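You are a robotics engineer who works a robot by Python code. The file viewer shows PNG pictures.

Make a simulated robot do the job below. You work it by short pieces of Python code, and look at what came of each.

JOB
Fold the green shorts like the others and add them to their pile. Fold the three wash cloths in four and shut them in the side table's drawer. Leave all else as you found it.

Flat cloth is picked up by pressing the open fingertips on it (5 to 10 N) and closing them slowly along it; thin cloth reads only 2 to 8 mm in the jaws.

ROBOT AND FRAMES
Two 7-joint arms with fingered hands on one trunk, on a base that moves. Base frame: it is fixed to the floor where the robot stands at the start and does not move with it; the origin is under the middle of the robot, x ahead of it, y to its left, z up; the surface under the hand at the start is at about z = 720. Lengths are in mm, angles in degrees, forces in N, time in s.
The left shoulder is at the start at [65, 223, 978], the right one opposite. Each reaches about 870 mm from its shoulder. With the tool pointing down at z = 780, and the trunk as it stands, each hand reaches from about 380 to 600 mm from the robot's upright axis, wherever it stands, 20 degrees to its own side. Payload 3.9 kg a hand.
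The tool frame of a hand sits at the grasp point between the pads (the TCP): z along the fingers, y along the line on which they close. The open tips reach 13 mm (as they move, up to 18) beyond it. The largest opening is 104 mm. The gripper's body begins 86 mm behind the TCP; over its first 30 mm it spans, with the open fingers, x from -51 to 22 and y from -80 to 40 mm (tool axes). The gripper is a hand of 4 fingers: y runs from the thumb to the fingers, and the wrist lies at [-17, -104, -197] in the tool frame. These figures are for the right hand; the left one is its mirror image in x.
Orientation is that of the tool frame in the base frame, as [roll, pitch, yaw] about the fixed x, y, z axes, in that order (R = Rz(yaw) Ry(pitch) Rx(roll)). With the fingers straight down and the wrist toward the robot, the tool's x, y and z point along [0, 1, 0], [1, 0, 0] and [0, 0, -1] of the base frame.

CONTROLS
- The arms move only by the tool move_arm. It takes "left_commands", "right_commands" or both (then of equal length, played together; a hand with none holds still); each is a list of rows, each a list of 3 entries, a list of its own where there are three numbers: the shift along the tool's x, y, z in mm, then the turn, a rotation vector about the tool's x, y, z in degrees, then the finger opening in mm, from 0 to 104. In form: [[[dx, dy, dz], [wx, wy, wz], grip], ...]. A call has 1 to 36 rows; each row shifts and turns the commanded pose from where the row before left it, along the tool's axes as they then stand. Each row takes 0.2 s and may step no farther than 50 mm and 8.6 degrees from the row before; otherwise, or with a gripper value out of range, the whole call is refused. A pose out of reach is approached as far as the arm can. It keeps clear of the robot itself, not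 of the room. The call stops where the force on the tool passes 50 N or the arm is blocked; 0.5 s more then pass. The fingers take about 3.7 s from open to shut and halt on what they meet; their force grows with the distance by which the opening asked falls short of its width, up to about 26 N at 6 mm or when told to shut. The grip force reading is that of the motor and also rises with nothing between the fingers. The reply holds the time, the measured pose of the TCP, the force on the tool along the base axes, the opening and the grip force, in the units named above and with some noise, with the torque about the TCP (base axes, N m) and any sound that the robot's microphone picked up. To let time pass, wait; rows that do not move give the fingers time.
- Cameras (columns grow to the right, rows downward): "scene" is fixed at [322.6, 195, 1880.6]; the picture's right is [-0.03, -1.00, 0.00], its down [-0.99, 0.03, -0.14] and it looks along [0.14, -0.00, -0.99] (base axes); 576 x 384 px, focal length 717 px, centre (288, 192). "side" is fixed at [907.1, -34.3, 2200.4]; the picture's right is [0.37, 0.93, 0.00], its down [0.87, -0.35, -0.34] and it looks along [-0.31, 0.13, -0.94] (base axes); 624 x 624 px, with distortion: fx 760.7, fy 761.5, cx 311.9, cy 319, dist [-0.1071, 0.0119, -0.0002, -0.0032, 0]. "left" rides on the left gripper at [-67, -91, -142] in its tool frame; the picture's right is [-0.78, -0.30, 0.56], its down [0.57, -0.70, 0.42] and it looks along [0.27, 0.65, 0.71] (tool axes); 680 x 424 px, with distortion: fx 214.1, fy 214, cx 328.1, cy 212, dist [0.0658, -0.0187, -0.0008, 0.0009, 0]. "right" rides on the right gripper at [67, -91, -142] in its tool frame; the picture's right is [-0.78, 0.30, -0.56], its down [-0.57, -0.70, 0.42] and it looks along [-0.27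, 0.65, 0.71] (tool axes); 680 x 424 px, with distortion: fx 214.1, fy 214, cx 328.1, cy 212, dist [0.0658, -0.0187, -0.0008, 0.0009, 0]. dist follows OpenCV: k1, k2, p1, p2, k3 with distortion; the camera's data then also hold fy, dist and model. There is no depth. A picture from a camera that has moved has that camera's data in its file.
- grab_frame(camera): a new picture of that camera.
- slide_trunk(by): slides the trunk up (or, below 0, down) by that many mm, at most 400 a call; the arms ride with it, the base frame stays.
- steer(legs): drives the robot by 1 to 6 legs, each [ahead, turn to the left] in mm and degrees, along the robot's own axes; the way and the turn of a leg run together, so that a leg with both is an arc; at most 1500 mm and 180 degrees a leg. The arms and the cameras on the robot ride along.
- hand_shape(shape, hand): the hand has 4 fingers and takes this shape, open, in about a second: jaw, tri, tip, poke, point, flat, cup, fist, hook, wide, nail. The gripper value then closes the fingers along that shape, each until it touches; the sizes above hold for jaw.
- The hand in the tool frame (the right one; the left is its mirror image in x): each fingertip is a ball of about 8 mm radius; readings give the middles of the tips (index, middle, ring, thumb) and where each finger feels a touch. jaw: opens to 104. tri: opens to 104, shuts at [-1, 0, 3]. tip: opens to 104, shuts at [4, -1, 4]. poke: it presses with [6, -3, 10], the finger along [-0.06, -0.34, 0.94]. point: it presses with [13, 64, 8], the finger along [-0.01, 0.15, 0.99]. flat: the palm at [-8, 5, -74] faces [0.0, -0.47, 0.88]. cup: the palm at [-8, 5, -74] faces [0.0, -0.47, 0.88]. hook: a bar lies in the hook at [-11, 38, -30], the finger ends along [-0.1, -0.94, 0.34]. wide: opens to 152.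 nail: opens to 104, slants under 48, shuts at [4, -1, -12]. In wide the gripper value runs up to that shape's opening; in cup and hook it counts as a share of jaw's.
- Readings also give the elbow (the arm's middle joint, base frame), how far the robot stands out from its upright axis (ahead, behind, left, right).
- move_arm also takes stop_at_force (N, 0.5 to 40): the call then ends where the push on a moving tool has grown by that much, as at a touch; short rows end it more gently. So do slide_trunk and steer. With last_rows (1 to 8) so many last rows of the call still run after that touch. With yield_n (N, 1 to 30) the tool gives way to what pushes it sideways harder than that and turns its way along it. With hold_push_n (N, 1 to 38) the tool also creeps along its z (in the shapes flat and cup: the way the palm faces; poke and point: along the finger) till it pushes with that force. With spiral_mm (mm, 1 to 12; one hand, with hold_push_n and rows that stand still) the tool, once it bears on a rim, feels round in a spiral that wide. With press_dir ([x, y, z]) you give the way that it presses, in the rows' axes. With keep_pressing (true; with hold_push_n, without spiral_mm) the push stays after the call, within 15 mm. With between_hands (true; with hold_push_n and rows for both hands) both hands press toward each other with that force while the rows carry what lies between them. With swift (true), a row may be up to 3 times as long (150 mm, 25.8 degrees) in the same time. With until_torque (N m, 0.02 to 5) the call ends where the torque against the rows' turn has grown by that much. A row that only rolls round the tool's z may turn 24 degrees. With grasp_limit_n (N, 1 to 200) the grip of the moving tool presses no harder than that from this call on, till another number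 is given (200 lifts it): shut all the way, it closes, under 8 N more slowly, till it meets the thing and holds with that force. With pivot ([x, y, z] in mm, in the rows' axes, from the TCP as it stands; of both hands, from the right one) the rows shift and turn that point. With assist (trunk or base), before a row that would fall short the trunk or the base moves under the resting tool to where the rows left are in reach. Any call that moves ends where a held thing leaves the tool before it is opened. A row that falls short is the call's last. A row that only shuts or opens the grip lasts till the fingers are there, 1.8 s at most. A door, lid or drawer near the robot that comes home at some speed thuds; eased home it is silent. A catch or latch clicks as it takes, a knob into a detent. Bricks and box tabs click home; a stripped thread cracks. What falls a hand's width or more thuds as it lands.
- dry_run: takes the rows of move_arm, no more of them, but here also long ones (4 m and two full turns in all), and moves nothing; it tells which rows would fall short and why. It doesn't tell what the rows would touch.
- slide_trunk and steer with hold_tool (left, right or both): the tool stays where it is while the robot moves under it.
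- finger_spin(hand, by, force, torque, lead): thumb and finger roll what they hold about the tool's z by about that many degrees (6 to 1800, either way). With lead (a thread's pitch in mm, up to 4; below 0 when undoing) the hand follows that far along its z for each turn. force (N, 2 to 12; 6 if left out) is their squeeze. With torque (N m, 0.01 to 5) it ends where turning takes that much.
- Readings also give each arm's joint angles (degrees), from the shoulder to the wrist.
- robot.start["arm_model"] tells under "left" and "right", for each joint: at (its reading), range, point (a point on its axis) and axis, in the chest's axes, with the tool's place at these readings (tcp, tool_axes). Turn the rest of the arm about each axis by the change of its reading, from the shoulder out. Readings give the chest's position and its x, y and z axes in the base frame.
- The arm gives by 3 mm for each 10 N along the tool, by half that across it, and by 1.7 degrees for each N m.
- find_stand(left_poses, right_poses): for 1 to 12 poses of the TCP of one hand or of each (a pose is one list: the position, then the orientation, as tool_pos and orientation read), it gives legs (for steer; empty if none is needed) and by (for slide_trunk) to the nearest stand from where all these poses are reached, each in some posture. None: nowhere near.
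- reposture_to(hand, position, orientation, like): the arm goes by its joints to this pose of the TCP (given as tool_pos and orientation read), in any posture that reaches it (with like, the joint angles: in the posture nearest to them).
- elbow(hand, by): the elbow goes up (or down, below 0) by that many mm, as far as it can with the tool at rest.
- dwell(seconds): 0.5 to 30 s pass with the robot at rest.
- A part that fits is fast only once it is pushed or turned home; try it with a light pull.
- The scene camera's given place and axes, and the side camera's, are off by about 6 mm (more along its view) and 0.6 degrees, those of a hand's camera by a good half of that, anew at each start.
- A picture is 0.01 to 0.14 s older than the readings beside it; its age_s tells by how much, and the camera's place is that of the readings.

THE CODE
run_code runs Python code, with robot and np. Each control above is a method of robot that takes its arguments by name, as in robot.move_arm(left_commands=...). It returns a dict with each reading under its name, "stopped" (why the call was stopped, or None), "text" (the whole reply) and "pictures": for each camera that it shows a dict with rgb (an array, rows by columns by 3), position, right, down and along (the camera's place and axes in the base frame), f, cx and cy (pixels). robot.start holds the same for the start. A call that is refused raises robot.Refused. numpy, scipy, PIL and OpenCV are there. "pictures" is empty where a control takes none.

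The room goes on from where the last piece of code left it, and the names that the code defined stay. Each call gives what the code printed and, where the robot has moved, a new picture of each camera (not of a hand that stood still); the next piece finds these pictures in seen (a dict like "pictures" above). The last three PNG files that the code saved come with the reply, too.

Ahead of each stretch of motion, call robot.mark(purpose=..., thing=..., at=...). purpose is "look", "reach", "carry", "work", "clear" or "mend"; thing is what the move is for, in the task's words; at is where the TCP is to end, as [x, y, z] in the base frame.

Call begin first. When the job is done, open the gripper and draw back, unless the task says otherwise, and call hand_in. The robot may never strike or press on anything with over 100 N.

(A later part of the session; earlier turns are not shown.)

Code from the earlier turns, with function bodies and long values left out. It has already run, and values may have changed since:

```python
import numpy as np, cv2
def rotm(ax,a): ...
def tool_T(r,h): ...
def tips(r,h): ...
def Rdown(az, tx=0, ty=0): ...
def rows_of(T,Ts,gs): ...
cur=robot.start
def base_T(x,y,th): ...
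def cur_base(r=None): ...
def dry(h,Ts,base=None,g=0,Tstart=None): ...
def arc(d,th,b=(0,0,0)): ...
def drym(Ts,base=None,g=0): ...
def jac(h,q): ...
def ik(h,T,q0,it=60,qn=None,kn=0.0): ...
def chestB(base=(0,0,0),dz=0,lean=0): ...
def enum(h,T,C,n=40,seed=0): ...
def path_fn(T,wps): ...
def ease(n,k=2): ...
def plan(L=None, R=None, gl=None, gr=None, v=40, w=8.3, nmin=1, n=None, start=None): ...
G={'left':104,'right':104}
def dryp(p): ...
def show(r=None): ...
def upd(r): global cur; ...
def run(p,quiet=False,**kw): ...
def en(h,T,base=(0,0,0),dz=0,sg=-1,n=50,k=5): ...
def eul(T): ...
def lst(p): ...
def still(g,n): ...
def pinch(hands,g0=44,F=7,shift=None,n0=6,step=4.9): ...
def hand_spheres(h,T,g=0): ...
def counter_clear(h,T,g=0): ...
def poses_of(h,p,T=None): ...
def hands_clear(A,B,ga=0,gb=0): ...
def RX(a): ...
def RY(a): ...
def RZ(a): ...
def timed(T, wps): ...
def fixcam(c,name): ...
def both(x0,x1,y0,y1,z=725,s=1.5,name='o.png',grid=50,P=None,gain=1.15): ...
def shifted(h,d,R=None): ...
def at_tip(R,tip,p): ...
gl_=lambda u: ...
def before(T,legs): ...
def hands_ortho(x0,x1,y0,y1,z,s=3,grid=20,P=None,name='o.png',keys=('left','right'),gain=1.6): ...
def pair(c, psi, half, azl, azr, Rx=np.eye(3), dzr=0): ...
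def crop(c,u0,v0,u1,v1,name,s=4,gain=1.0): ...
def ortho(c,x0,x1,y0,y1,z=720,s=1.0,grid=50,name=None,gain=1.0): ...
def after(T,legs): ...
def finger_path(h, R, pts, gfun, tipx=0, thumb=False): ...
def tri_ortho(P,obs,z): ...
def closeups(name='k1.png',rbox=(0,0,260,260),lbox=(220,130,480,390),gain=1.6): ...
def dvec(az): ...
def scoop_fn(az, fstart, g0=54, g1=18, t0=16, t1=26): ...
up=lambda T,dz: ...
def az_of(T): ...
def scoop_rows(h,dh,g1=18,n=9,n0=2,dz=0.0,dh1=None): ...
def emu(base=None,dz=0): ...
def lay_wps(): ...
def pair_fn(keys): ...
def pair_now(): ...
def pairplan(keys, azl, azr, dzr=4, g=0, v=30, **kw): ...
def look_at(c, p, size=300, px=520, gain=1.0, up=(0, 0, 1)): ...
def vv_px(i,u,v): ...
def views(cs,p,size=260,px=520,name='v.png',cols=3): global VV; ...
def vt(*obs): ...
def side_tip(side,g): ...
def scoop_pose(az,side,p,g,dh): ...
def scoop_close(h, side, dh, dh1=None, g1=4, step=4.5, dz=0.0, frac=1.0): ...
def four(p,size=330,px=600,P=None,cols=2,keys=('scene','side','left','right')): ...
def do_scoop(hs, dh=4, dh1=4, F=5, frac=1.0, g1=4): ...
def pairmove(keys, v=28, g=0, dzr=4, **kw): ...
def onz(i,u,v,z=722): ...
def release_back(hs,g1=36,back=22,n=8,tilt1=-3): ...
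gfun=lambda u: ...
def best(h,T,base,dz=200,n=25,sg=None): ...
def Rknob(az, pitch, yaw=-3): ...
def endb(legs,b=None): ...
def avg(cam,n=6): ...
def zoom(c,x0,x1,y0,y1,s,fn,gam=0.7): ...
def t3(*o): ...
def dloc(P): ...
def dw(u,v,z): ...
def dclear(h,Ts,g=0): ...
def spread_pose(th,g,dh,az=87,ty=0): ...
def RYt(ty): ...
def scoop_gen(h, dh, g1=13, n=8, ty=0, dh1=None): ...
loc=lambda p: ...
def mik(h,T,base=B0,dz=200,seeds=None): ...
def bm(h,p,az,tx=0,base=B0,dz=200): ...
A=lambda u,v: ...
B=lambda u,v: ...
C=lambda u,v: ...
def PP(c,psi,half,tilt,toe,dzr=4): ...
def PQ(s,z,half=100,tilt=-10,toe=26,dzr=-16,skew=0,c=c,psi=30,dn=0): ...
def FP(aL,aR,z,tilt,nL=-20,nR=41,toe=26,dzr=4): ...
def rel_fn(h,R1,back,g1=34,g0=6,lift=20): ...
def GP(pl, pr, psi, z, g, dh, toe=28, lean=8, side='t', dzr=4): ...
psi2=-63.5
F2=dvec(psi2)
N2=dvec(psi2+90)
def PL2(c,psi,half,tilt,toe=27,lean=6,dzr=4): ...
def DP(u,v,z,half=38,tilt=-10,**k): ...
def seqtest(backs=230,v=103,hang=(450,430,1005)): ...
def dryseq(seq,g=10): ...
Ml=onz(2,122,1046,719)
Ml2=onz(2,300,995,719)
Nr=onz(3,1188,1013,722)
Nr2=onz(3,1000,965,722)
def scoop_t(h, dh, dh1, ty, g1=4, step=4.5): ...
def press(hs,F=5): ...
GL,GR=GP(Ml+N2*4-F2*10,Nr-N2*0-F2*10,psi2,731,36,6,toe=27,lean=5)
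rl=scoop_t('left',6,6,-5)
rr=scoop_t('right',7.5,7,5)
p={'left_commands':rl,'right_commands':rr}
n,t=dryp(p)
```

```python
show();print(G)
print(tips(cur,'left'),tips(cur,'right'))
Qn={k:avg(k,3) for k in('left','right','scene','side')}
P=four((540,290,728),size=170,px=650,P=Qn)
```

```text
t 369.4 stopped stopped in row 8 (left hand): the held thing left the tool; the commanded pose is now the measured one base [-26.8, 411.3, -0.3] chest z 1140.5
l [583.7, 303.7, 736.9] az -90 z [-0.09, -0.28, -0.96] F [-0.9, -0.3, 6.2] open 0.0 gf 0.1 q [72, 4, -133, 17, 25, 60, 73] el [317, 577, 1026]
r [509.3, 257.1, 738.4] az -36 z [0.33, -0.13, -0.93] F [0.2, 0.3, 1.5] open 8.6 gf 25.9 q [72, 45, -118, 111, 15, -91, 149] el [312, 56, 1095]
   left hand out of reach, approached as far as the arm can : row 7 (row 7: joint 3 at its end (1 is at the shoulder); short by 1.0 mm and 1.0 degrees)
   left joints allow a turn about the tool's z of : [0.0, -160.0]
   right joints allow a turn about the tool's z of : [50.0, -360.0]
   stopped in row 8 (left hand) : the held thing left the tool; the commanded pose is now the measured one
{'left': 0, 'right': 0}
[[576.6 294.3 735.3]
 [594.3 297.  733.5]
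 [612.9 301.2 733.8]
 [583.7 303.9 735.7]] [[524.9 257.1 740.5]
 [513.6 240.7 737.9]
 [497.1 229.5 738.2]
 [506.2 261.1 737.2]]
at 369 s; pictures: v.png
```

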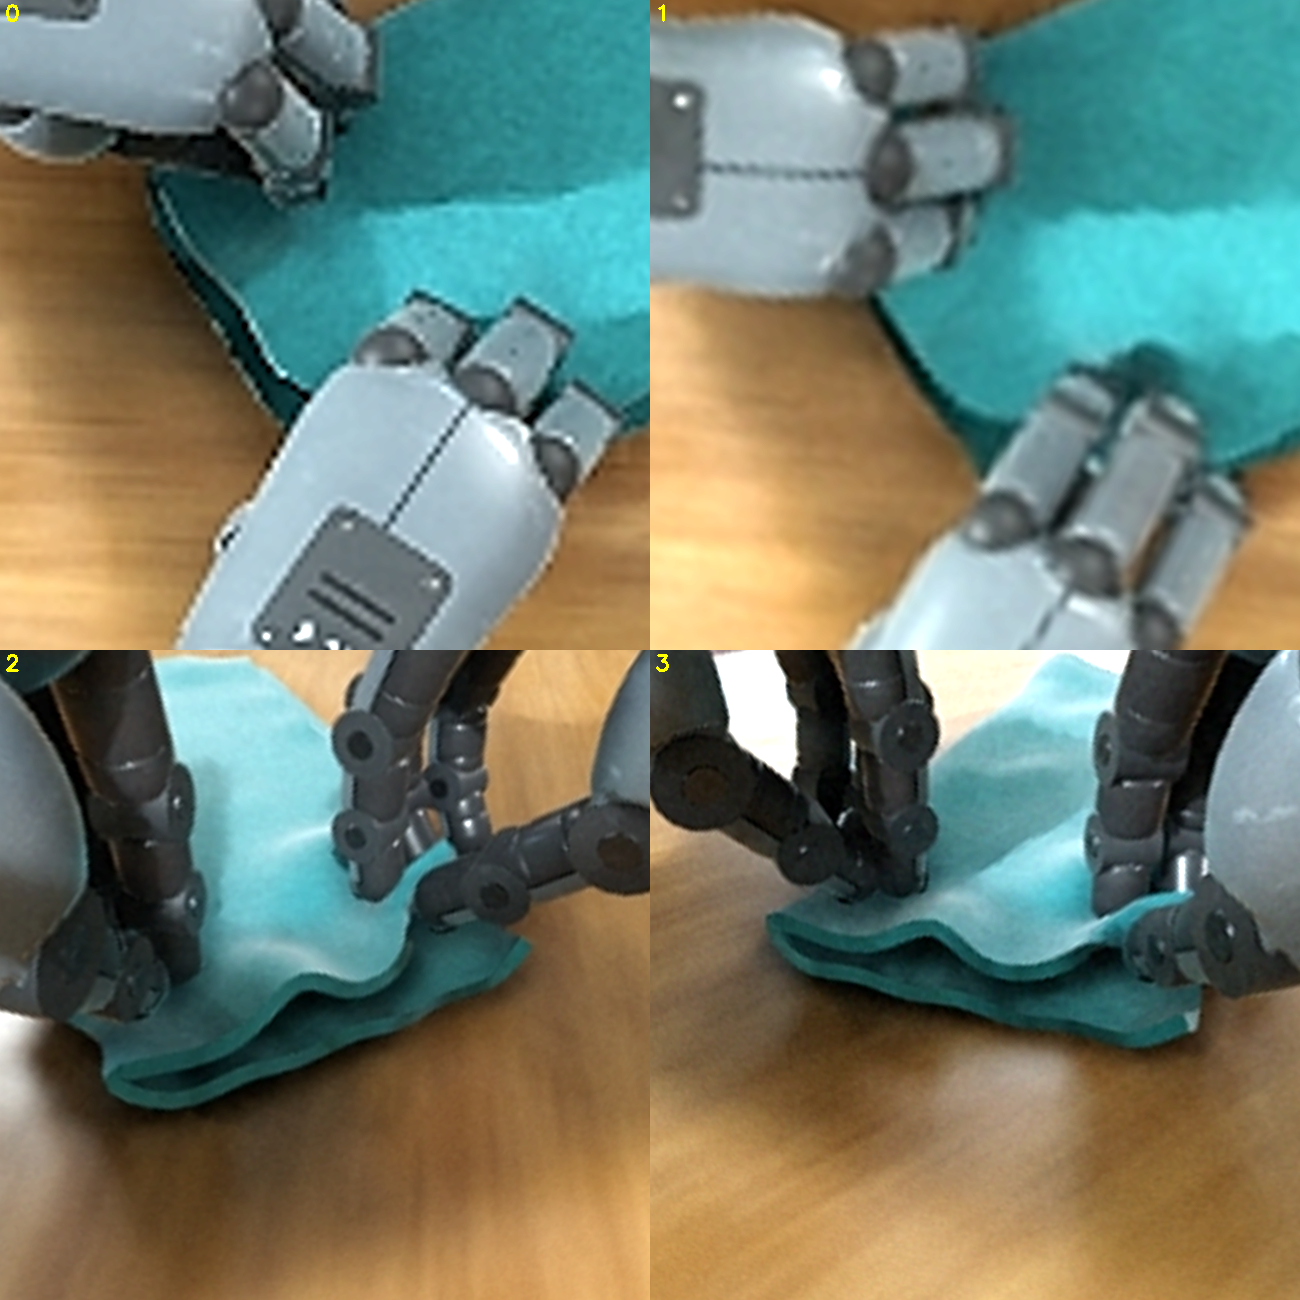

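```python
robot.mark(purpose='mend',thing='teal wash cloth',at=[580,316,765])
GL,GR=GP(Ml-N2*7-F2*12,Nr+N2*7-F2*12,psi2,731,36,9.5,toe=27,lean=6)
TL=tool_T(cur,'left');TR=tool_T(cur,'right')
fl=timed(TL,[(0.25,up(TL,14)),(1,up(GL,34))])
fr=timed(TR,[(0.2,up(TR,4)),(0.7,up(GR,12)),(1,up(GR,34))])
p=plan(fl,fr,gl=lambda u:max(4,min(36,36*(u-0.1)/0.7)),gr=lambda u:min(36,12+24*u/0.6),n=7)
n,t=dryp(p);print(n,t,[round(hands_clear(a,b,36,36)) for a,b in zip(poses_of('left',p),poses_of('right',p))],max(np.linalg.norm(r_[1]) for k in p for r_ in p[k]))
if 'every' in t:
    r=run(p,quiet=True)
    r=robot.steer(legs=[[20,-12]],hold_tool='both');upd(r);show()
    Qn={k:avg(k,3) for k in('left','right','scene','side')}
    P=four((535,295,725),size=190,px=650,P=Qn)
    print(tips(cur,'left'),tips(cur,'right'))
```

```text
7 every row is in reach [28, 28, 28, 27, 25, 23, 22] 3.099348128978209
t 374.1 stopped None base [-8.7, 412.4, -11.8] chest z 1140.9
l [571.8, 314.0, 769.9] az -90 z [-0.11, -0.2, -0.97] F [-0.4, 0.1, -0.1] open 36.6 gf 0.1 q [81, 44, -119, 73, 9, 35, 74] el [409, 664, 1133]
r [500.9, 268.6, 775.6] az -37 z [0.23, -0.04, -0.97] F [0.7, -0.5, -1.0] open 37.0 gf 0.0 q [78, 37, -110, 113, 24, -86, 140] el [281, 31, 1109]
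[[562.4 287.8 772.1]
 [582.4 287.5 770.1]
 [603.3 287.4 771. ]
 [571.7 339.7 762.8]] [[526.7 261.8 778.3]
 [514.5 244.9 776. ]
 [502.7 227.3 777. ]
 [480.4 284.1 767.1]]
at 374 s; pictures: scene, right, left, side, v.png
```

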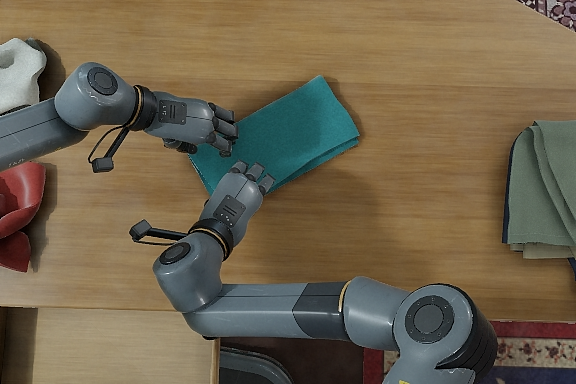

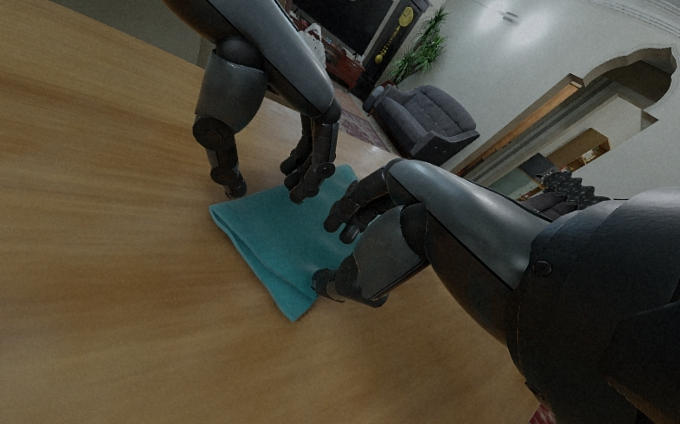

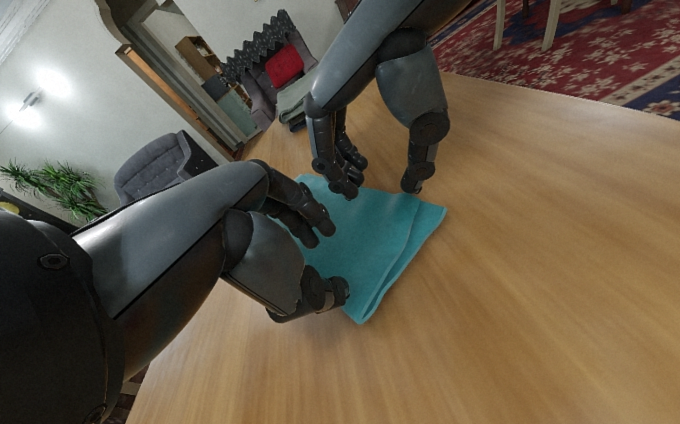

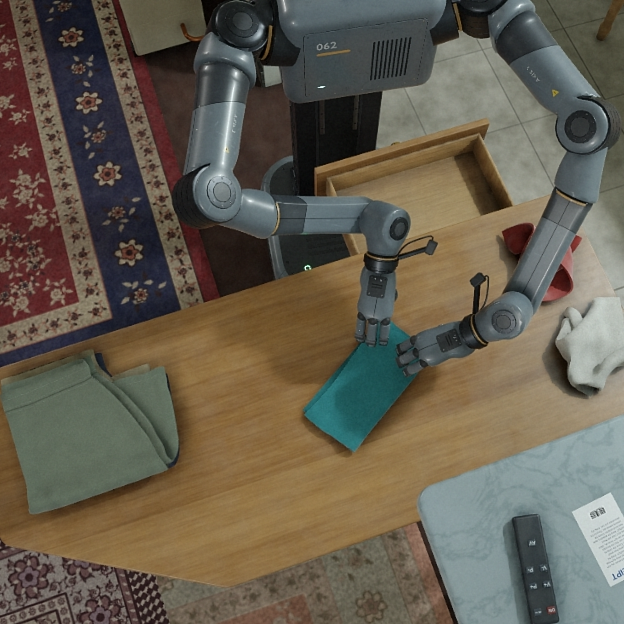

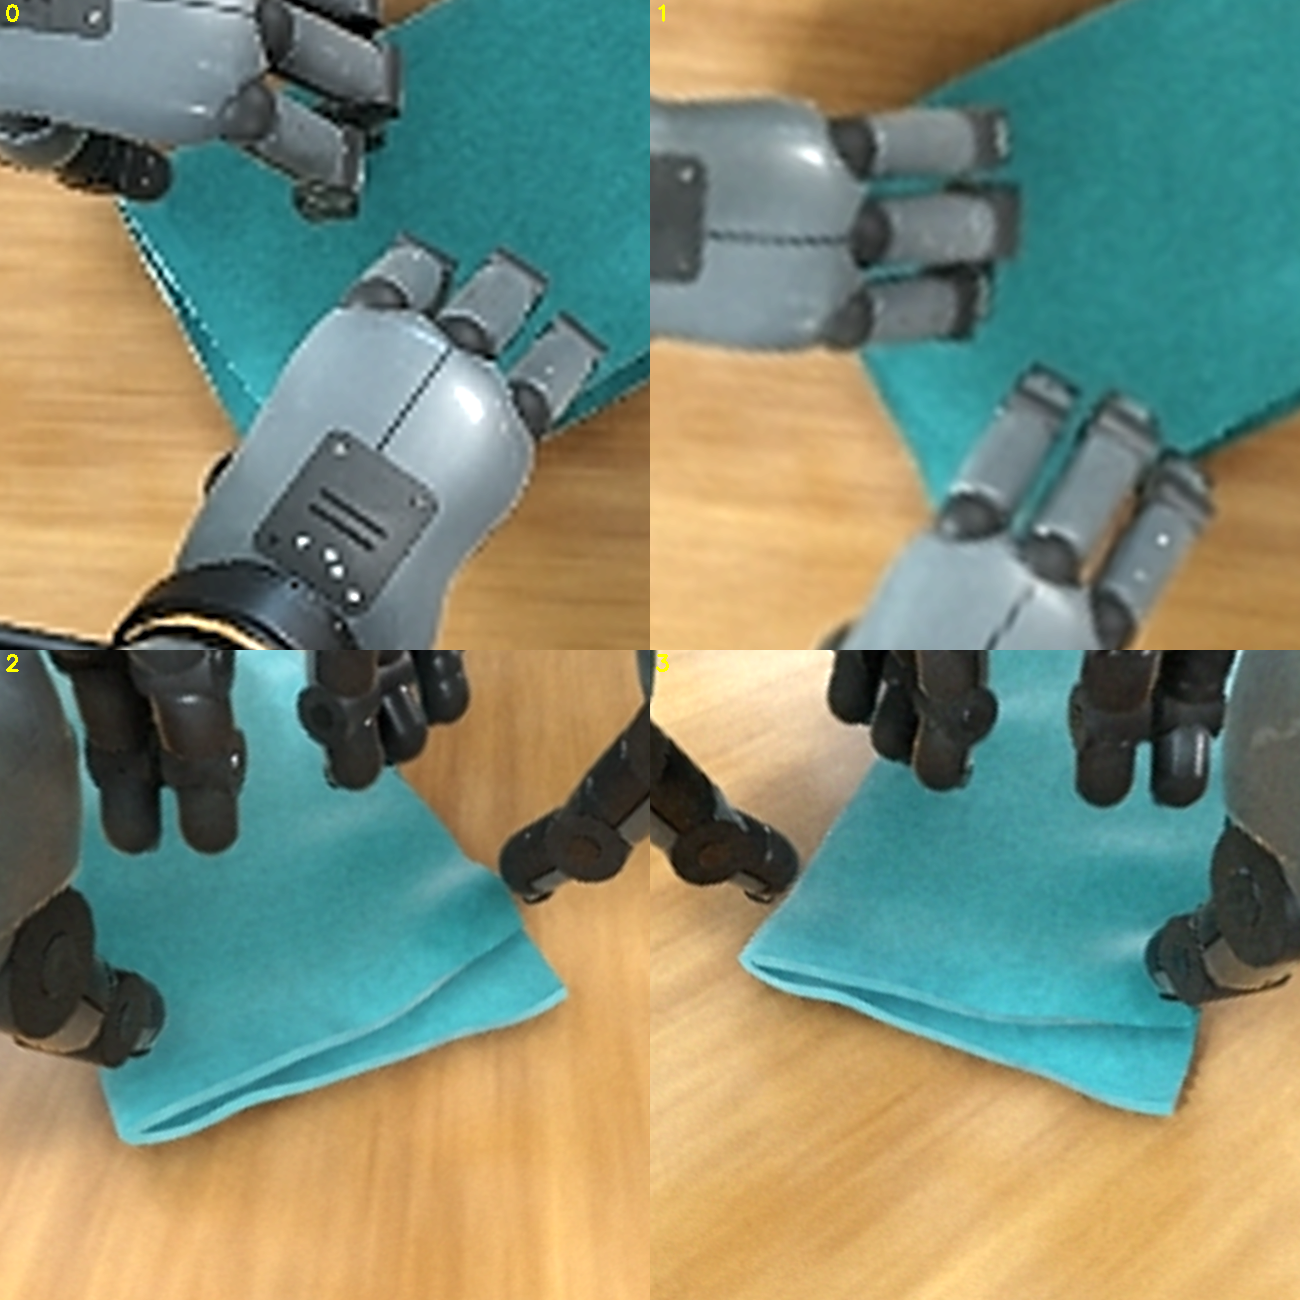

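```python
Ml=onz(2,124,1142,721);Nl=onz(2,567,995,721);Nr=onz(3,1174,1113,723);Tr=onz(3,1197,1022,728);Mr=onz(3,741,963,727)
print('left cam M',Ml,'N',Nl,'| right cam N',Nr,'top',Tr,'M',Mr,onz(3,950,1045,723))
d=Ml-Nl;psi2=np.degrees(np.arctan2(-d[0],d[1]));print(psi2,np.linalg.norm(d));F2=dvec(psi2);N2=dvec(psi2+90)
print('top corner from lower',(Tr-Nr)@F2,(Tr-Nr)@N2)
P=four((630,120,728),size=200,px=600,P=Qn,keys=('scene','side'))
```

```text
left cam M [580.9 350.9 721. ] N [464.  292.4 721. ] | right cam N [468.2 285.1 723. ] top [480.7 261.7 728. ] M [582.7 344.2 727. ] [522.7 315.2 723. ]
-63.41069514727757 130.63555613601193
top corner from lower 26.583564182954888 0.6949064607130104
at 374 s; pictures: v.png
```

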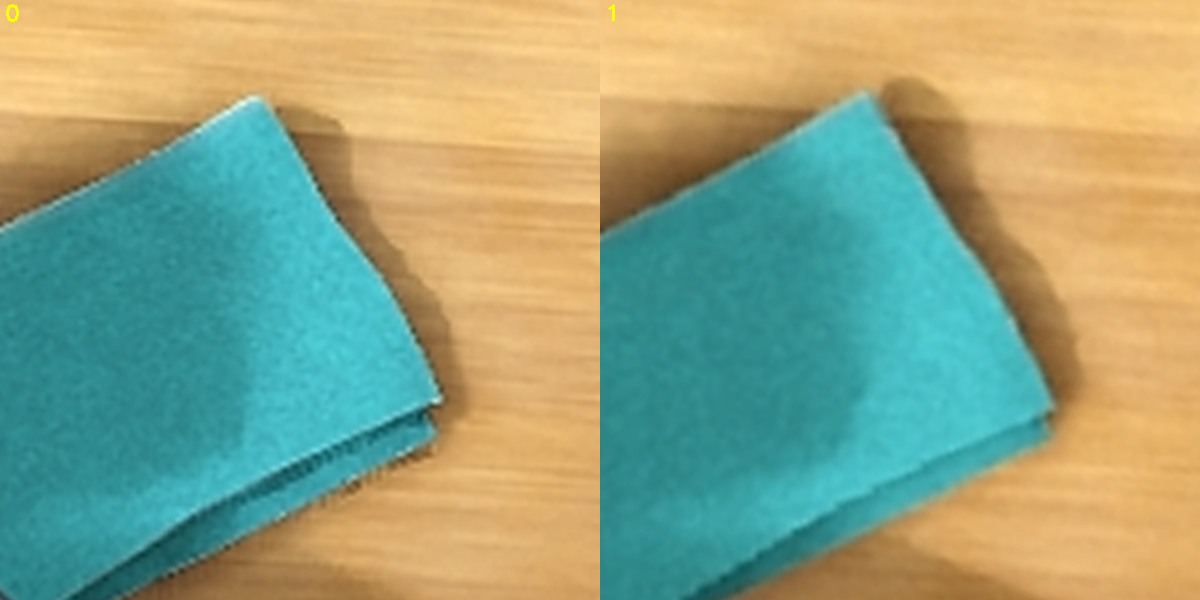

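```python
GL,GR=GP(Ml-N2*10-F2*12,Nr+N2*9-F2*11,psi2,732,36,9.5,toe=27,lean=6)
fR=GR[:3,3]+GR[:3,:3]@side_tip('f',36)
Rr=Rdown(psi2+27,8)@rotm([0,1,0],np.radians(2))
R0=at_tip(Rr,side_tip('f',36),np.r_[(fR+F2*20)[:2],744])
p=plan([GL],[R0],gl=36,gr=36,v=16);n,t=dryp(p);print(n,t,min(hands_clear(a,b,36,36) for a,b in zip(poses_of('left',p),poses_of('right',p))))
if 'every' in t:
    r=run(p,quiet=True);press(['left','right'],3)
    d=tool_T(cur,'right')[:3,:3].T@(-F2*20)
    r=run({'left_commands':still(36,4),'right_commands':[[lst(d/4),[0,0,0],36] for _ in range(4)]},hold_push_n=2.5)
    Qn={k:avg(k,3) for k in('left','right')}
    P=four((525,310,727),size=180,px=650,P=Qn,keys=('left','right'))
    print(tips(cur,'left'),tips(cur,'right'),r.get('left_touch'))
```

```text
4 every row is in reach 22.361862354778545
left pressed [-0.3, 0.0, 2.5] [740.9 739.  730.5] [None, None, None, [-1.3, -30.1, 12.2]]
right pressed [0.9, 0.0, 2.6] [737.4 737.9 746.4] None
t 379.5 stopped None base [-8.7, 412.4, -11.8] chest z 1140.2
l [565.9, 329.9, 737.9] az -90 z [-0.11, -0.2, -0.97] F [-0.2, 0.2, 0.0] open 37.0 gf 10.7 q [76, 44, -118, 71, 9, 34, 70] el [404, 672, 1111]
r [493.1, 285.0, 746.3] az -36 z [-0.09, 0.11, -0.99] F [1.0, -0.6, 1.1] open 37.4 gf 0.1 q [76, 38, -103, 108, 44, -74, 128] el [280, 30, 1107]
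   left joints allow a turn about the tool's z of : [50.0, -60.0]
   right joints allow a turn about the tool's z of : [80.0, -360.0]
[[556.7 305.2 741. ]
 [576.7 303.9 739.3]
 [596.9 306.1 739.2]
 [566.  354.4 731.1]] [[519.4 277.7 739.9]
 [507.1 261.3 739. ]
 [494.3 244.  741. ]
 [471.3 301.1 746.9]] None
at 380 s; pictures: scene, right, left, side, v.png
```

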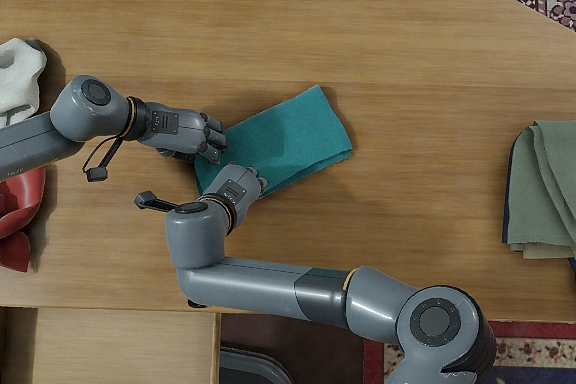

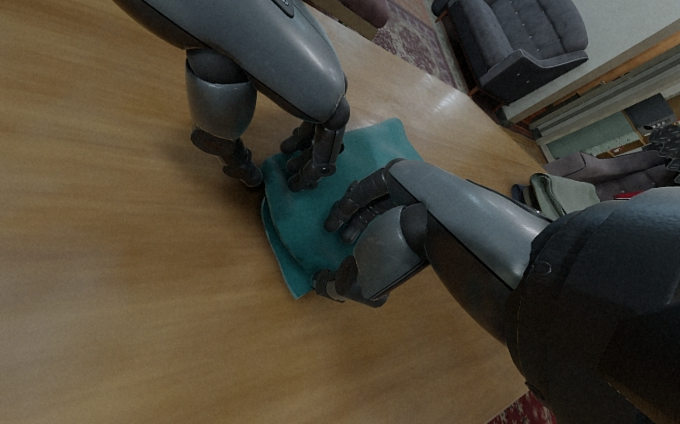

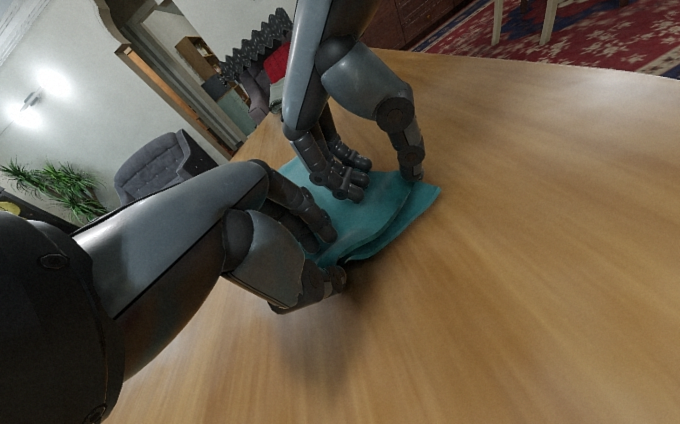

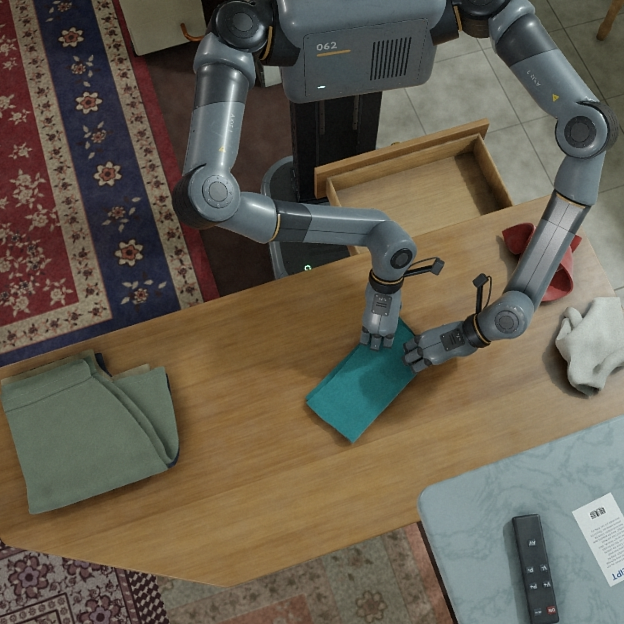

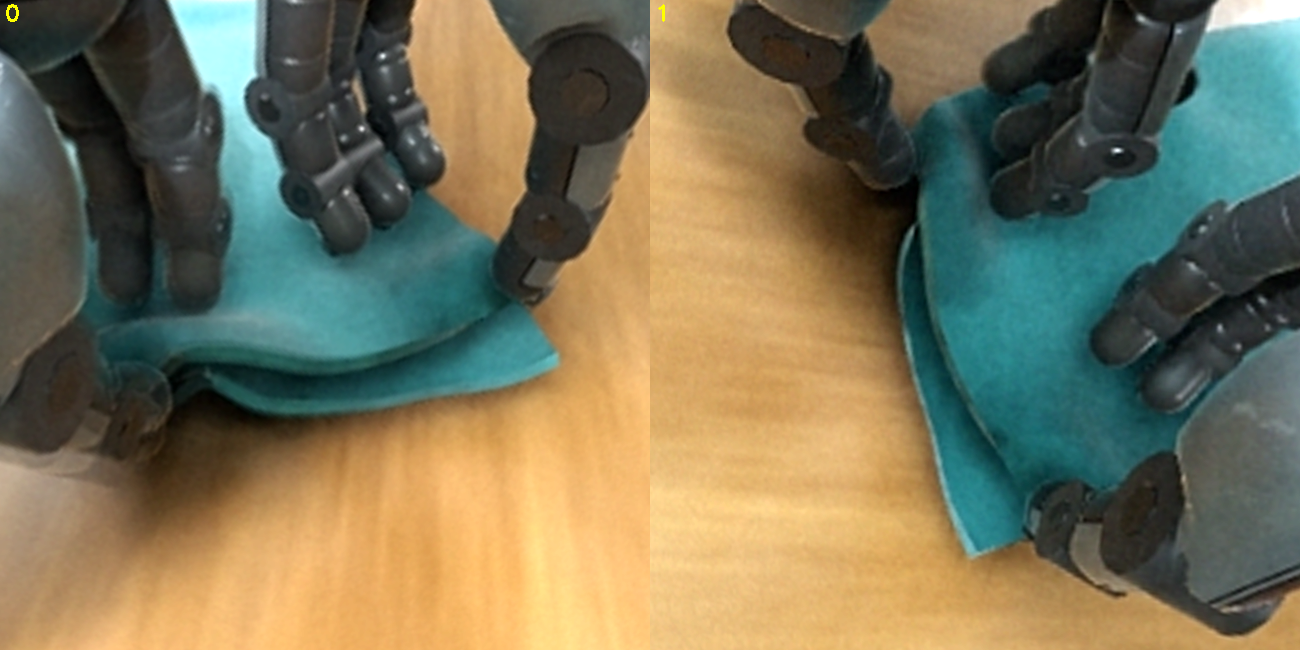

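```python
Nr=onz(1,971,556,724);print(Nr,onz(1,935,440,724),onz(1,1035,490,730))
TR=tool_T(cur,'right');fR=TR[:3,3]+TR[:3,:3]@side_tip('f',36);print('fingers from corner',(fR-Nr)@F2,(fR-Nr)@N2)
azr=psi2+26
g1=float(np.clip(((fR-Nr)@F2+12)/np.cos(np.radians(26))-17,50,64));th=fR-dvec(azr)*(g1+17);print(g1,'thumb',(th-Nr)@F2,(th-Nr)@N2)
Ts=[];gs=[]
for i in range(11):
    g=min(g1,36+(g1-36)*(i+1)/5);v=np.clip((i-4)/4,0,1)
    t=8*(1-v)+v*(-np.degrees(np.arcsin(8.0/(g1+17)))-np.degrees(1.5/(g1+17)))
    Ts.append(at_tip(Rdown(azr,t)@rotm([0,1,0],np.radians(2+3*v)),side_tip('f',g),fR));gs.append(g)
p={'left_commands':scoop_t('left',9.5,8,-6),'right_commands':rows_of(TR,Ts,gs)}
n,t=dryp(p);print(n,t,len(p['left_commands']),min(hands_clear(a,b,20,50) for a,b in zip(poses_of('left',p),poses_of('right',p))))
if 'every' in t:
    r=run(p,hold_push_n=4)
    Qn={k:avg(k,3) for k in('left','right')}
    P=four((520,315,727),size=180,px=650,P=Qn,keys=('left','right'))
    print(tips(cur,'left'),tips(cur,'right'),r.get('right_touch'))
```

```text
[464.  309.9 724. ] [493.3 320.1 724. ] [480.6 294.2 730. ]
fingers from corner 57.75988990522695 26.429956607424483
60.61498887589103 thumb -11.99999999999998 -7.594215074121386
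11 every row is in reach 11 19.05880434926401
t 382.9 stopped None base [-8.6, 412.4, -11.8] chest z 1140.3
l [565.4, 312.8, 734.4] az -91 z [-0.11, -0.44, -0.89] F [-0.2, 1.4, 3.2] open 7.5 gf 25.9 q [64, 43, -106, 66, 15, 42, 56] el [388, 684, 1058]
r [481.4, 293.3, 740.0] az -37 z [0.15, -0.0, -0.99] F [0.7, -0.7, 4.1] open 60.2 gf 0.1 q [74, 32, -109, 110, 27, -86, 141] el [285, 48, 1084]
   left_mean force : [0.02, 1.22, 2.53]
   right_mean force : [0.32, -0.5, 3.58]
   right_touch : [None, None, None, [0.9, -42.4, 11.7]]
   left joints allow a turn about the tool's z of : [40.0, -60.0]
   right joints allow a turn about the tool's z of : [60.0, -360.0]
[[556.8 299.9 737.2]
 [575.7 298.8 735.8]
 [595.3 304.3 734.2]
 [563.8 316.7 733.1]] [[518.2 278.3 741.6]
 [505.5 261.5 739.4]
 [492.  244.9 741.1]
 [450.  317.5 732.4]] [None, None, None, [0.9, -42.4, 11.7]]
at 383 s; pictures: scene, right, left, side, v.png
```

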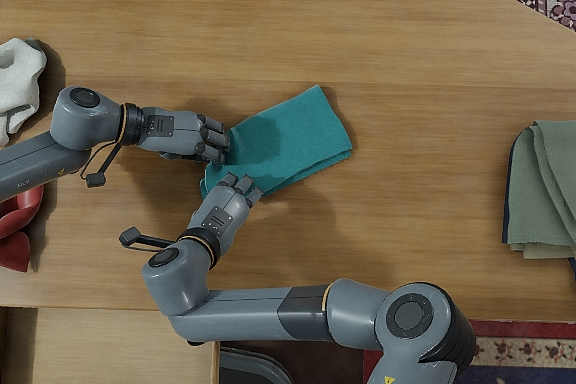

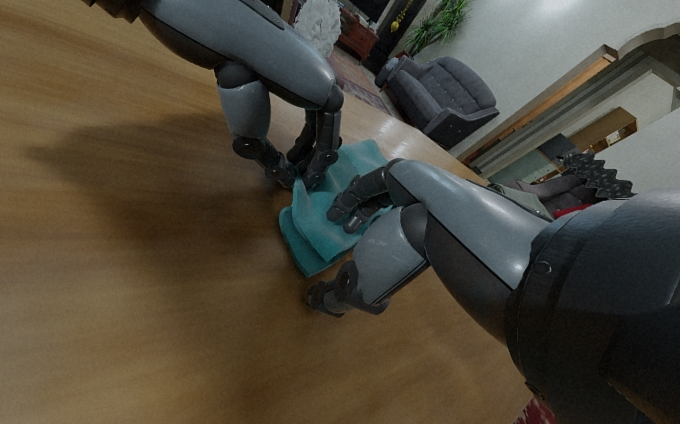

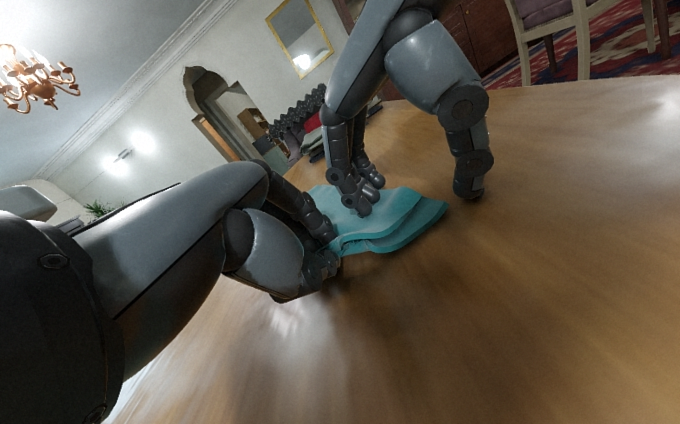

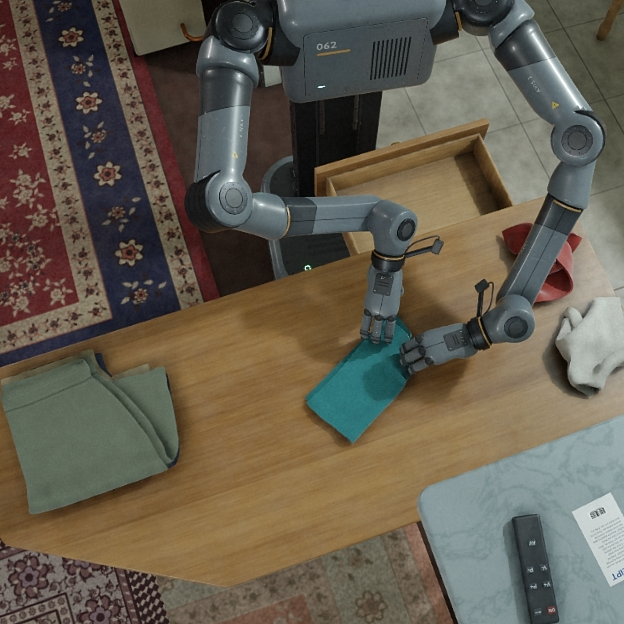

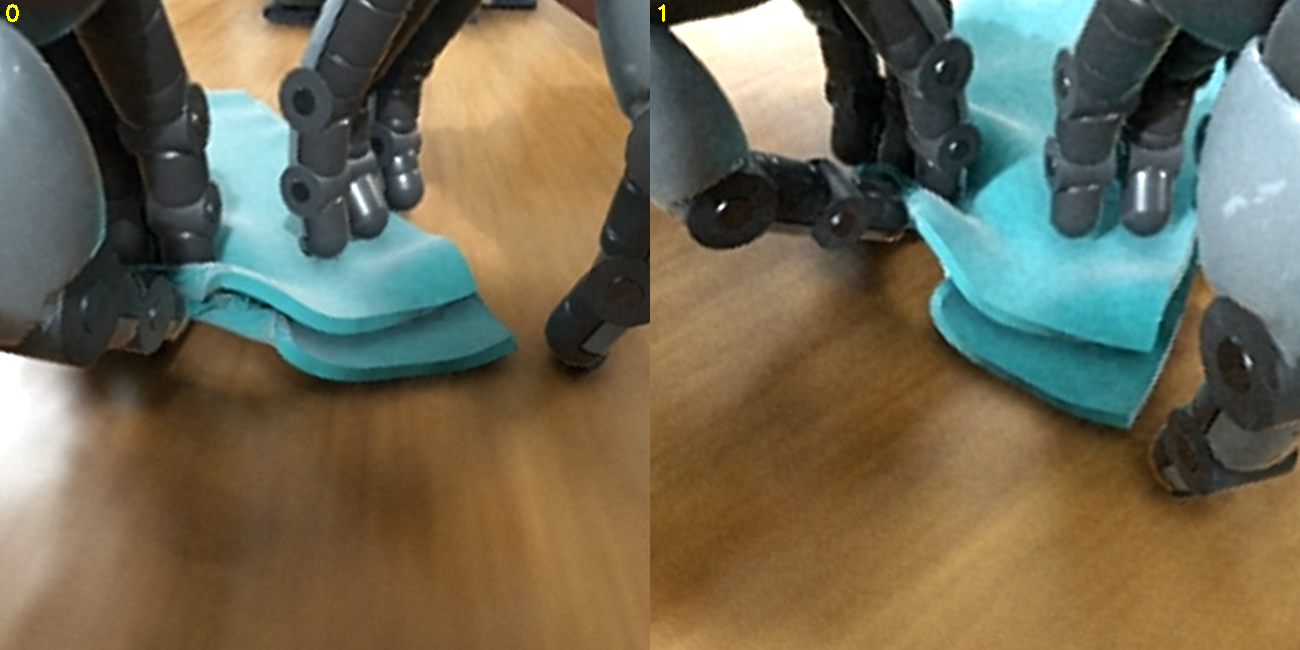

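```python
Nr=onz(1,1130,422,725);Er=onz(1,1020,385,725);Lr=onz(1,1190,290,725);Tp=onz(1,1150,348,731)
TR=tool_T(cur,'right');g0=60;fR=TR[:3,3]+TR[:3,:3]@side_tip('f',g0);th=TR[:3,3]+TR[:3,:3]@side_tip('t',g0)
print(Nr,Er,Lr,Tp,fR,th)
e=(Er-Nr)/np.linalg.norm(Er-Nr);X=Nr+e*11
azx=np.degrees(np.arctan2(*(fR-X)[[1,0]]));print('cross az',azx,'dist',np.linalg.norm((fR-X)[:2]))
Ts=[];gs=[];n=13
for i in range(n):
    g=g0-(g0-4)*max(0,(i-0.5)/(n-1.5));az=-37+(azx+37)*min(1,(i+1)/3)*(1-0.5*np.clip((i-6)/6,0,1));dh=8.2
    t=-np.degrees(np.arcsin(dh/(g+17)))-np.degrees(1.5/(g+17))
    Rm=Rdown(az,t)@rotm([0,1,0],np.radians(5));S=at_tip(Rm,side_tip('f',g),fR);S[2,3]+=th[2]-(S[:3,3]+Rm@side_tip('t',g))[2]
    Ts.append(S);gs.append(g if g>=12 else 0)
p={'right_commands':rows_of(TR,Ts,gs)+still(0,3)}
print(dryp(p),[round(hands_clear(tool_T(cur,'left'),T,8,g)) for T,g in zip(Ts,gs)],np.round(gs))
```

```text
[471.1 308.3 725. ] [498.3 319.8 725. ] [486.8 259.4 725. ] [479.8 290.1 731. ] [512.  270.4 740.8] [450.9 316.8 733.2]
cross az -53.93972663507973 dist 52.144949134852254
(16, 'every row is in reach') [25, 26, 26, 26, 26, 26, 26, 26, 26, 26, 26, 26, 27] [60. 58. 53. 48. 43. 38. 33. 28. 23. 19. 14.  0.  0.]
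at 383 s; pictures: scene, side
```

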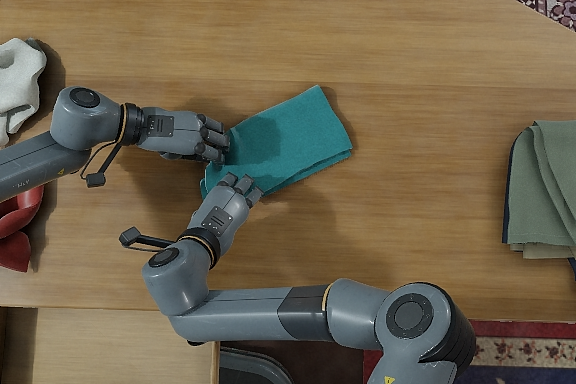

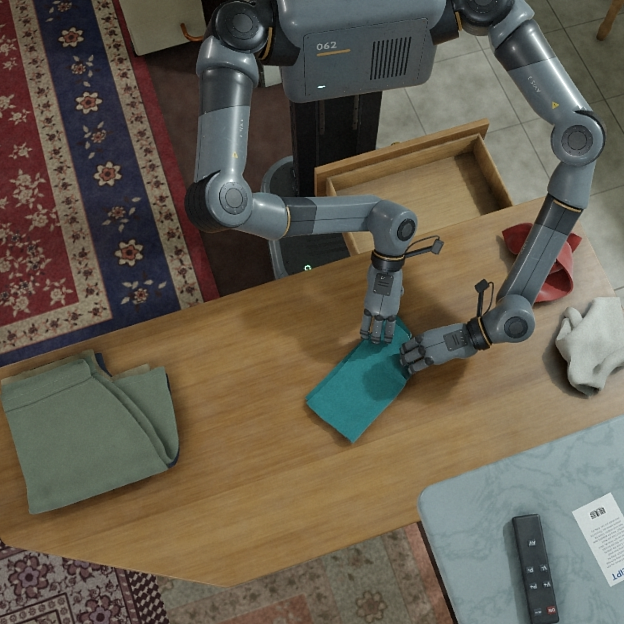

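```python
r=run(p,hold_push_n=4)
if cur['left_grip_force']>18 and cur['right_grip_force']>18 and not r['stopped']:
    robot.mark(purpose='carry',thing='teal wash cloth',at=lst(dw(92,103,620)))
    r=robot.slide_trunk(by=65);upd(r);show()
Qn={k:avg(k,2) for k in('left','right')}
c,psi,half,_=pair_now();print(c,psi,half)
P=four(c-[0,0,20],size=200,px=650,P=Qn,keys=('left','right'))
```

```text
t 386.7 stopped None base [-8.7, 412.4, -11.8] chest z 1140.3
l [565.3, 312.8, 734.8] az -90 z [-0.11, -0.44, -0.89] F [-0.1, 0.5, 2.7] open 5.8 gf 26.0 q [64, 43, -106, 66, 15, 42, 56] el [388, 684, 1058]
r [506.4, 276.9, 735.1] az -46 z [0.38, -0.27, -0.88] F [-0.5, 0.7, 3.6] open 11.8 gf 26.1 q [72, 20, -115, 96, 21, -103, 149] el [295, 102, 1050]
   left_mean force : [-0.12, 0.53, 3.01]
   right_mean force : [-0.27, 0.7, 2.36]
   right joints allow a turn about the tool's z of : [40.0, -290.0]
t 388.1 stopped None base [-8.7, 412.4, -11.8] chest z 1205.5
l [565.6, 312.7, 796.7] az -90 z [-0.11, -0.44, -0.89] F [-0.2, 0.3, -0.3] open 4.5 gf 12.0 q [64, 43, -106, 66, 15, 42, 56] el [388, 683, 1122]
r [506.9, 276.6, 796.1] az -46 z [0.38, -0.27, -0.89] F [0.7, -0.8, -1.7] open 8.2 gf 26.6 q [71, 20, -115, 96, 21, -102, 149] el [294, 103, 1114]
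[536.2 294.6 796.7] -58.40883840722381 34.4561315298163
at 388 s; pictures: scene, right, left, side, v.png
```

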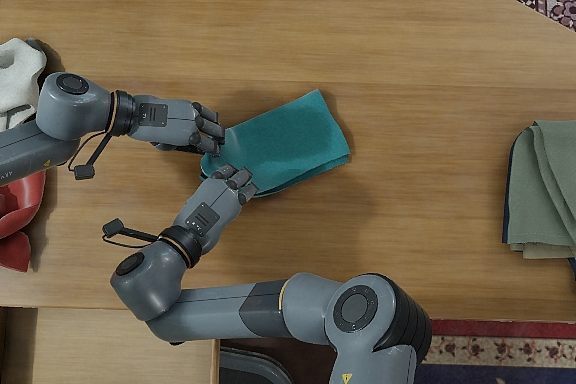

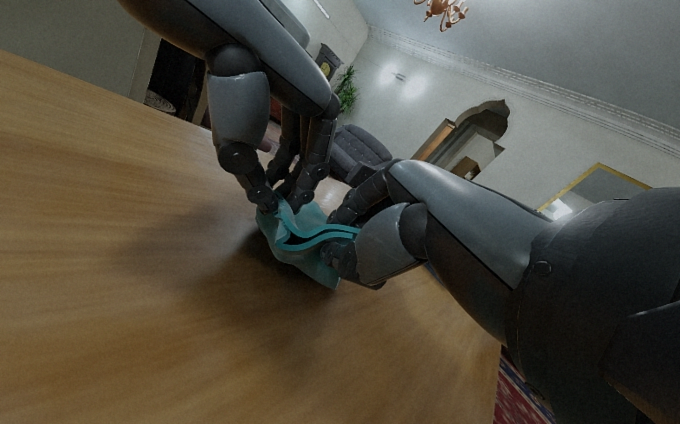

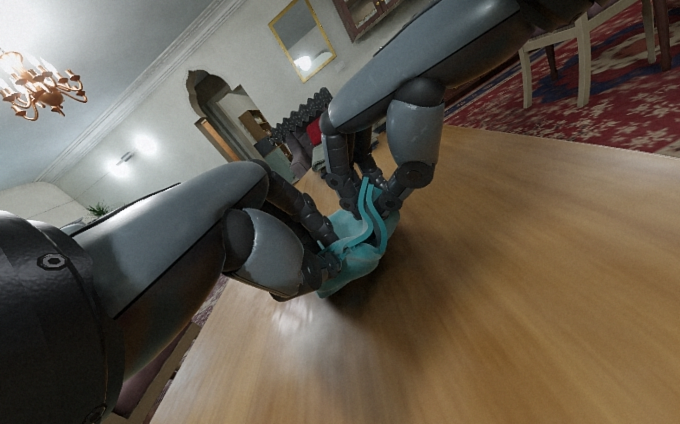

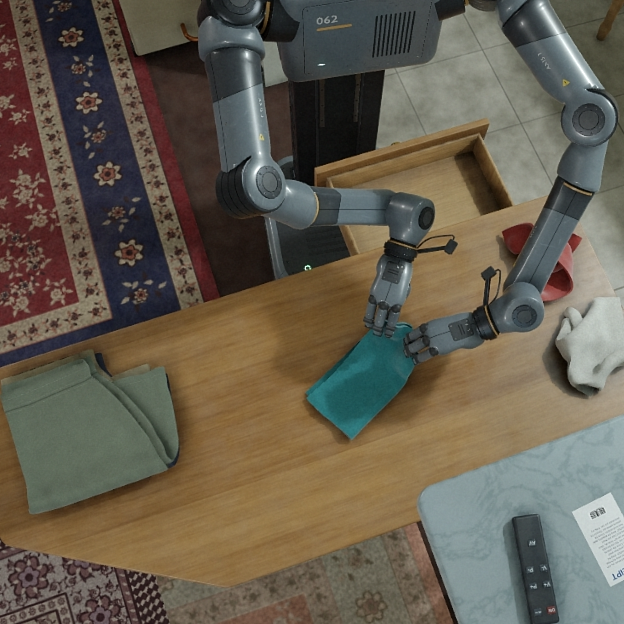

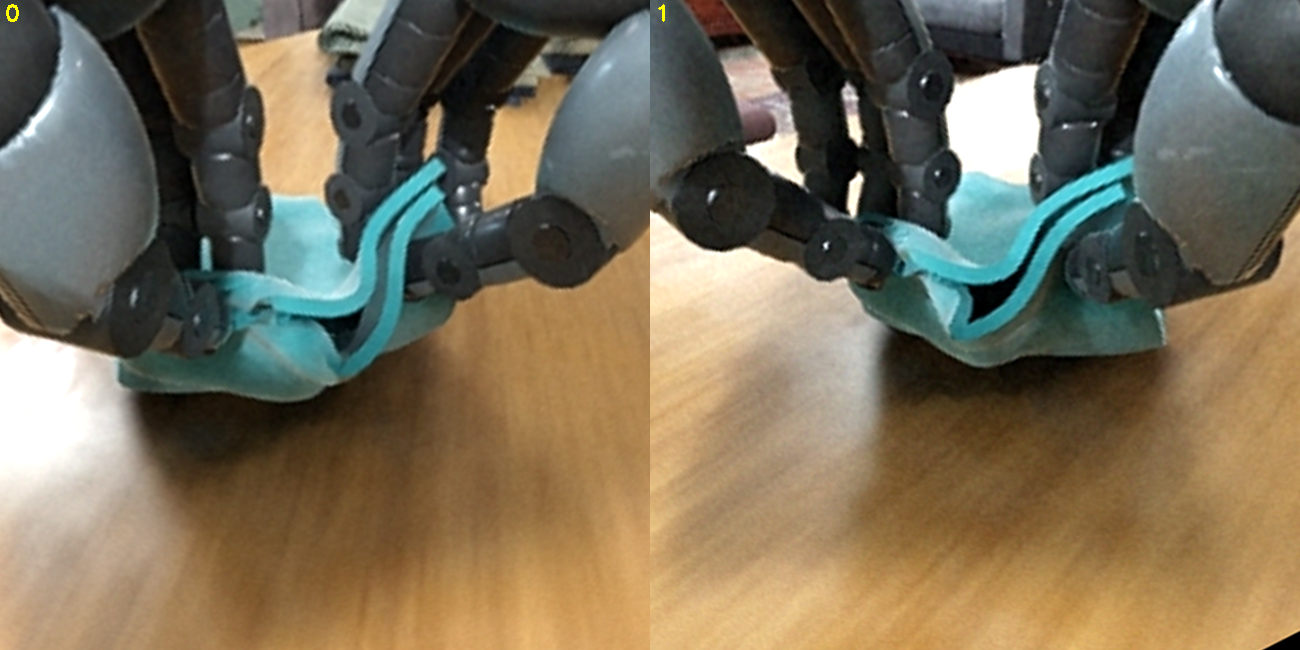

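```python
legs=[[-250,9]]
bb=endb(legs);print(bb)
Hd=DP(118,103,1003,half=36,tilt=-12,dzr=-10);Hn=(before(Hd[0],legs),before(Hd[1],legs));print(Hn[0][:3,3],Hn[1][:3,3])
Mid=PL2((520,295,900),-42,35.5,-16,dzr=-6)
p=plan([Mid[0],Hn[0]],[Mid[1],Hn[1]],gl=0,gr=0,v=30);n,t=dryp(p)
print(n,t,[round(hands_clear(a,b,6,8)) for a,b in zip(poses_of('left',p),poses_of('right',p))],[round(np.linalg.norm(a[:3,3]-b[:3,3])) for a,b in zip(poses_of('left',p),poses_of('right',p))])
E=emu(tuple(bb))
seq=[Mid,Hn]+[tuple(E@X for X in DP(u,103,z,half=36,tilt=t_,dzr=-10)) for u,z,t_ in((60,900,-5),(50,865,-5),(72,838,-5),(130,778,0),(190,722,0),(160,700,-10),(110,660,-18),(92,620,-20))]
print(dryseq(seq,6))
```

```text
[-256.4  444.1   -2.8]
[ 468.4  361.2 1003. ] [453.5 290.7 993. ]
11 every row is in reach [24, 22, 19, 16, 12, 12, 11, 11, 11, 11, 11] [70, 71, 72, 72, 72, 72, 72, 72, 72, 72, 73]
every row is in reach
at 388 s; pictures: scene, side
```

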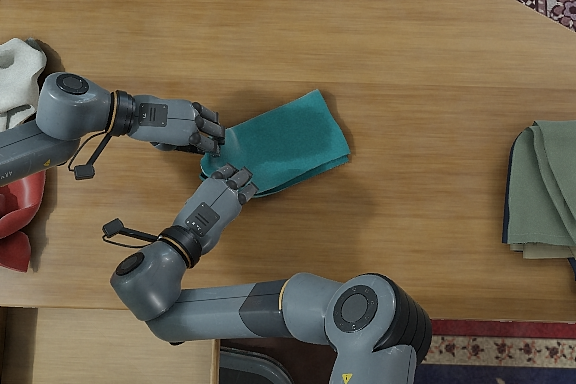

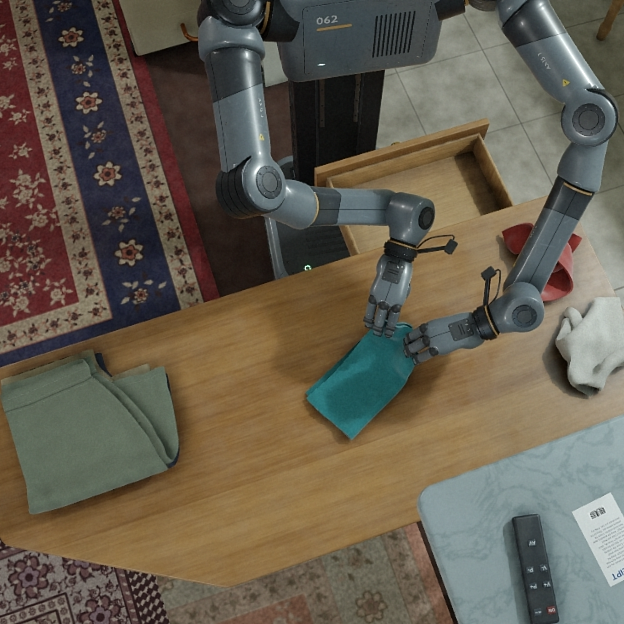

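```python
LEAN=11
Hd=DP(118,103,1003,half=37,tilt=-12,dzr=-10,lean=LEAN);Hn=(before(Hd[0],legs),before(Hd[1],legs))
Mid=PL2((520,295,900),-42,36,-16,dzr=-6,lean=10)
p=plan([Mid[0],Hn[0]],[Mid[1],Hn[1]],gl=0,gr=0,v=28);n,t=dryp(p)
print(n,t,[round(hands_clear(a,b,6,8)) for a,b in zip(poses_of('left',p),poses_of('right',p))])
if 'every' in t:
    r=run(p)
    if not r['stopped'] and cur['left_opening']>1.5 and cur['right_opening']>1.5:
        r=robot.steer(legs=[[float(a),float(b)] for a,b in legs]);upd(r);show()
    Qn={k:avg(k,1) for k in('left','right','scene','side')}
    c,psi,half,_=pair_now();print(c,psi,half)
    P=four(c-[0,0,130],size=330,px=600,P=Qn)
```

```text
11 every row is in reach [25, 24, 22, 20, 18, 19, 19, 19, 18, 18, 18]
t 391.0 stopped None base [-8.7, 412.4, -11.8] chest z 1206.0
l [468.4, 362.6, 1002.6] az -39 z [0.08, -0.2, -0.98] F [0.2, -0.1, -0.3] open 0.0 gf 11.7 q [91, 82, -109, 142, 22, -38, 92] el [321, 806, 1293]
r [453.5, 288.9, 993.4] az 16 z [0.16, 0.15, -0.98] F [0.5, 0.2, -0.8] open 7.8 gf 26.2 q [103, 70, -120, 138, 17, -39, 106] el [182, -54, 1321]
   left joints allow a turn about the tool's z of : [50.0, -150.0]
   right joints allow a turn about the tool's z of : [100.0, -360.0]
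[ 460.9  325.8 1002.6] -11.429485309409758 37.59554494883671
at 392 s; pictures: scene, right, left, side, v.png
```

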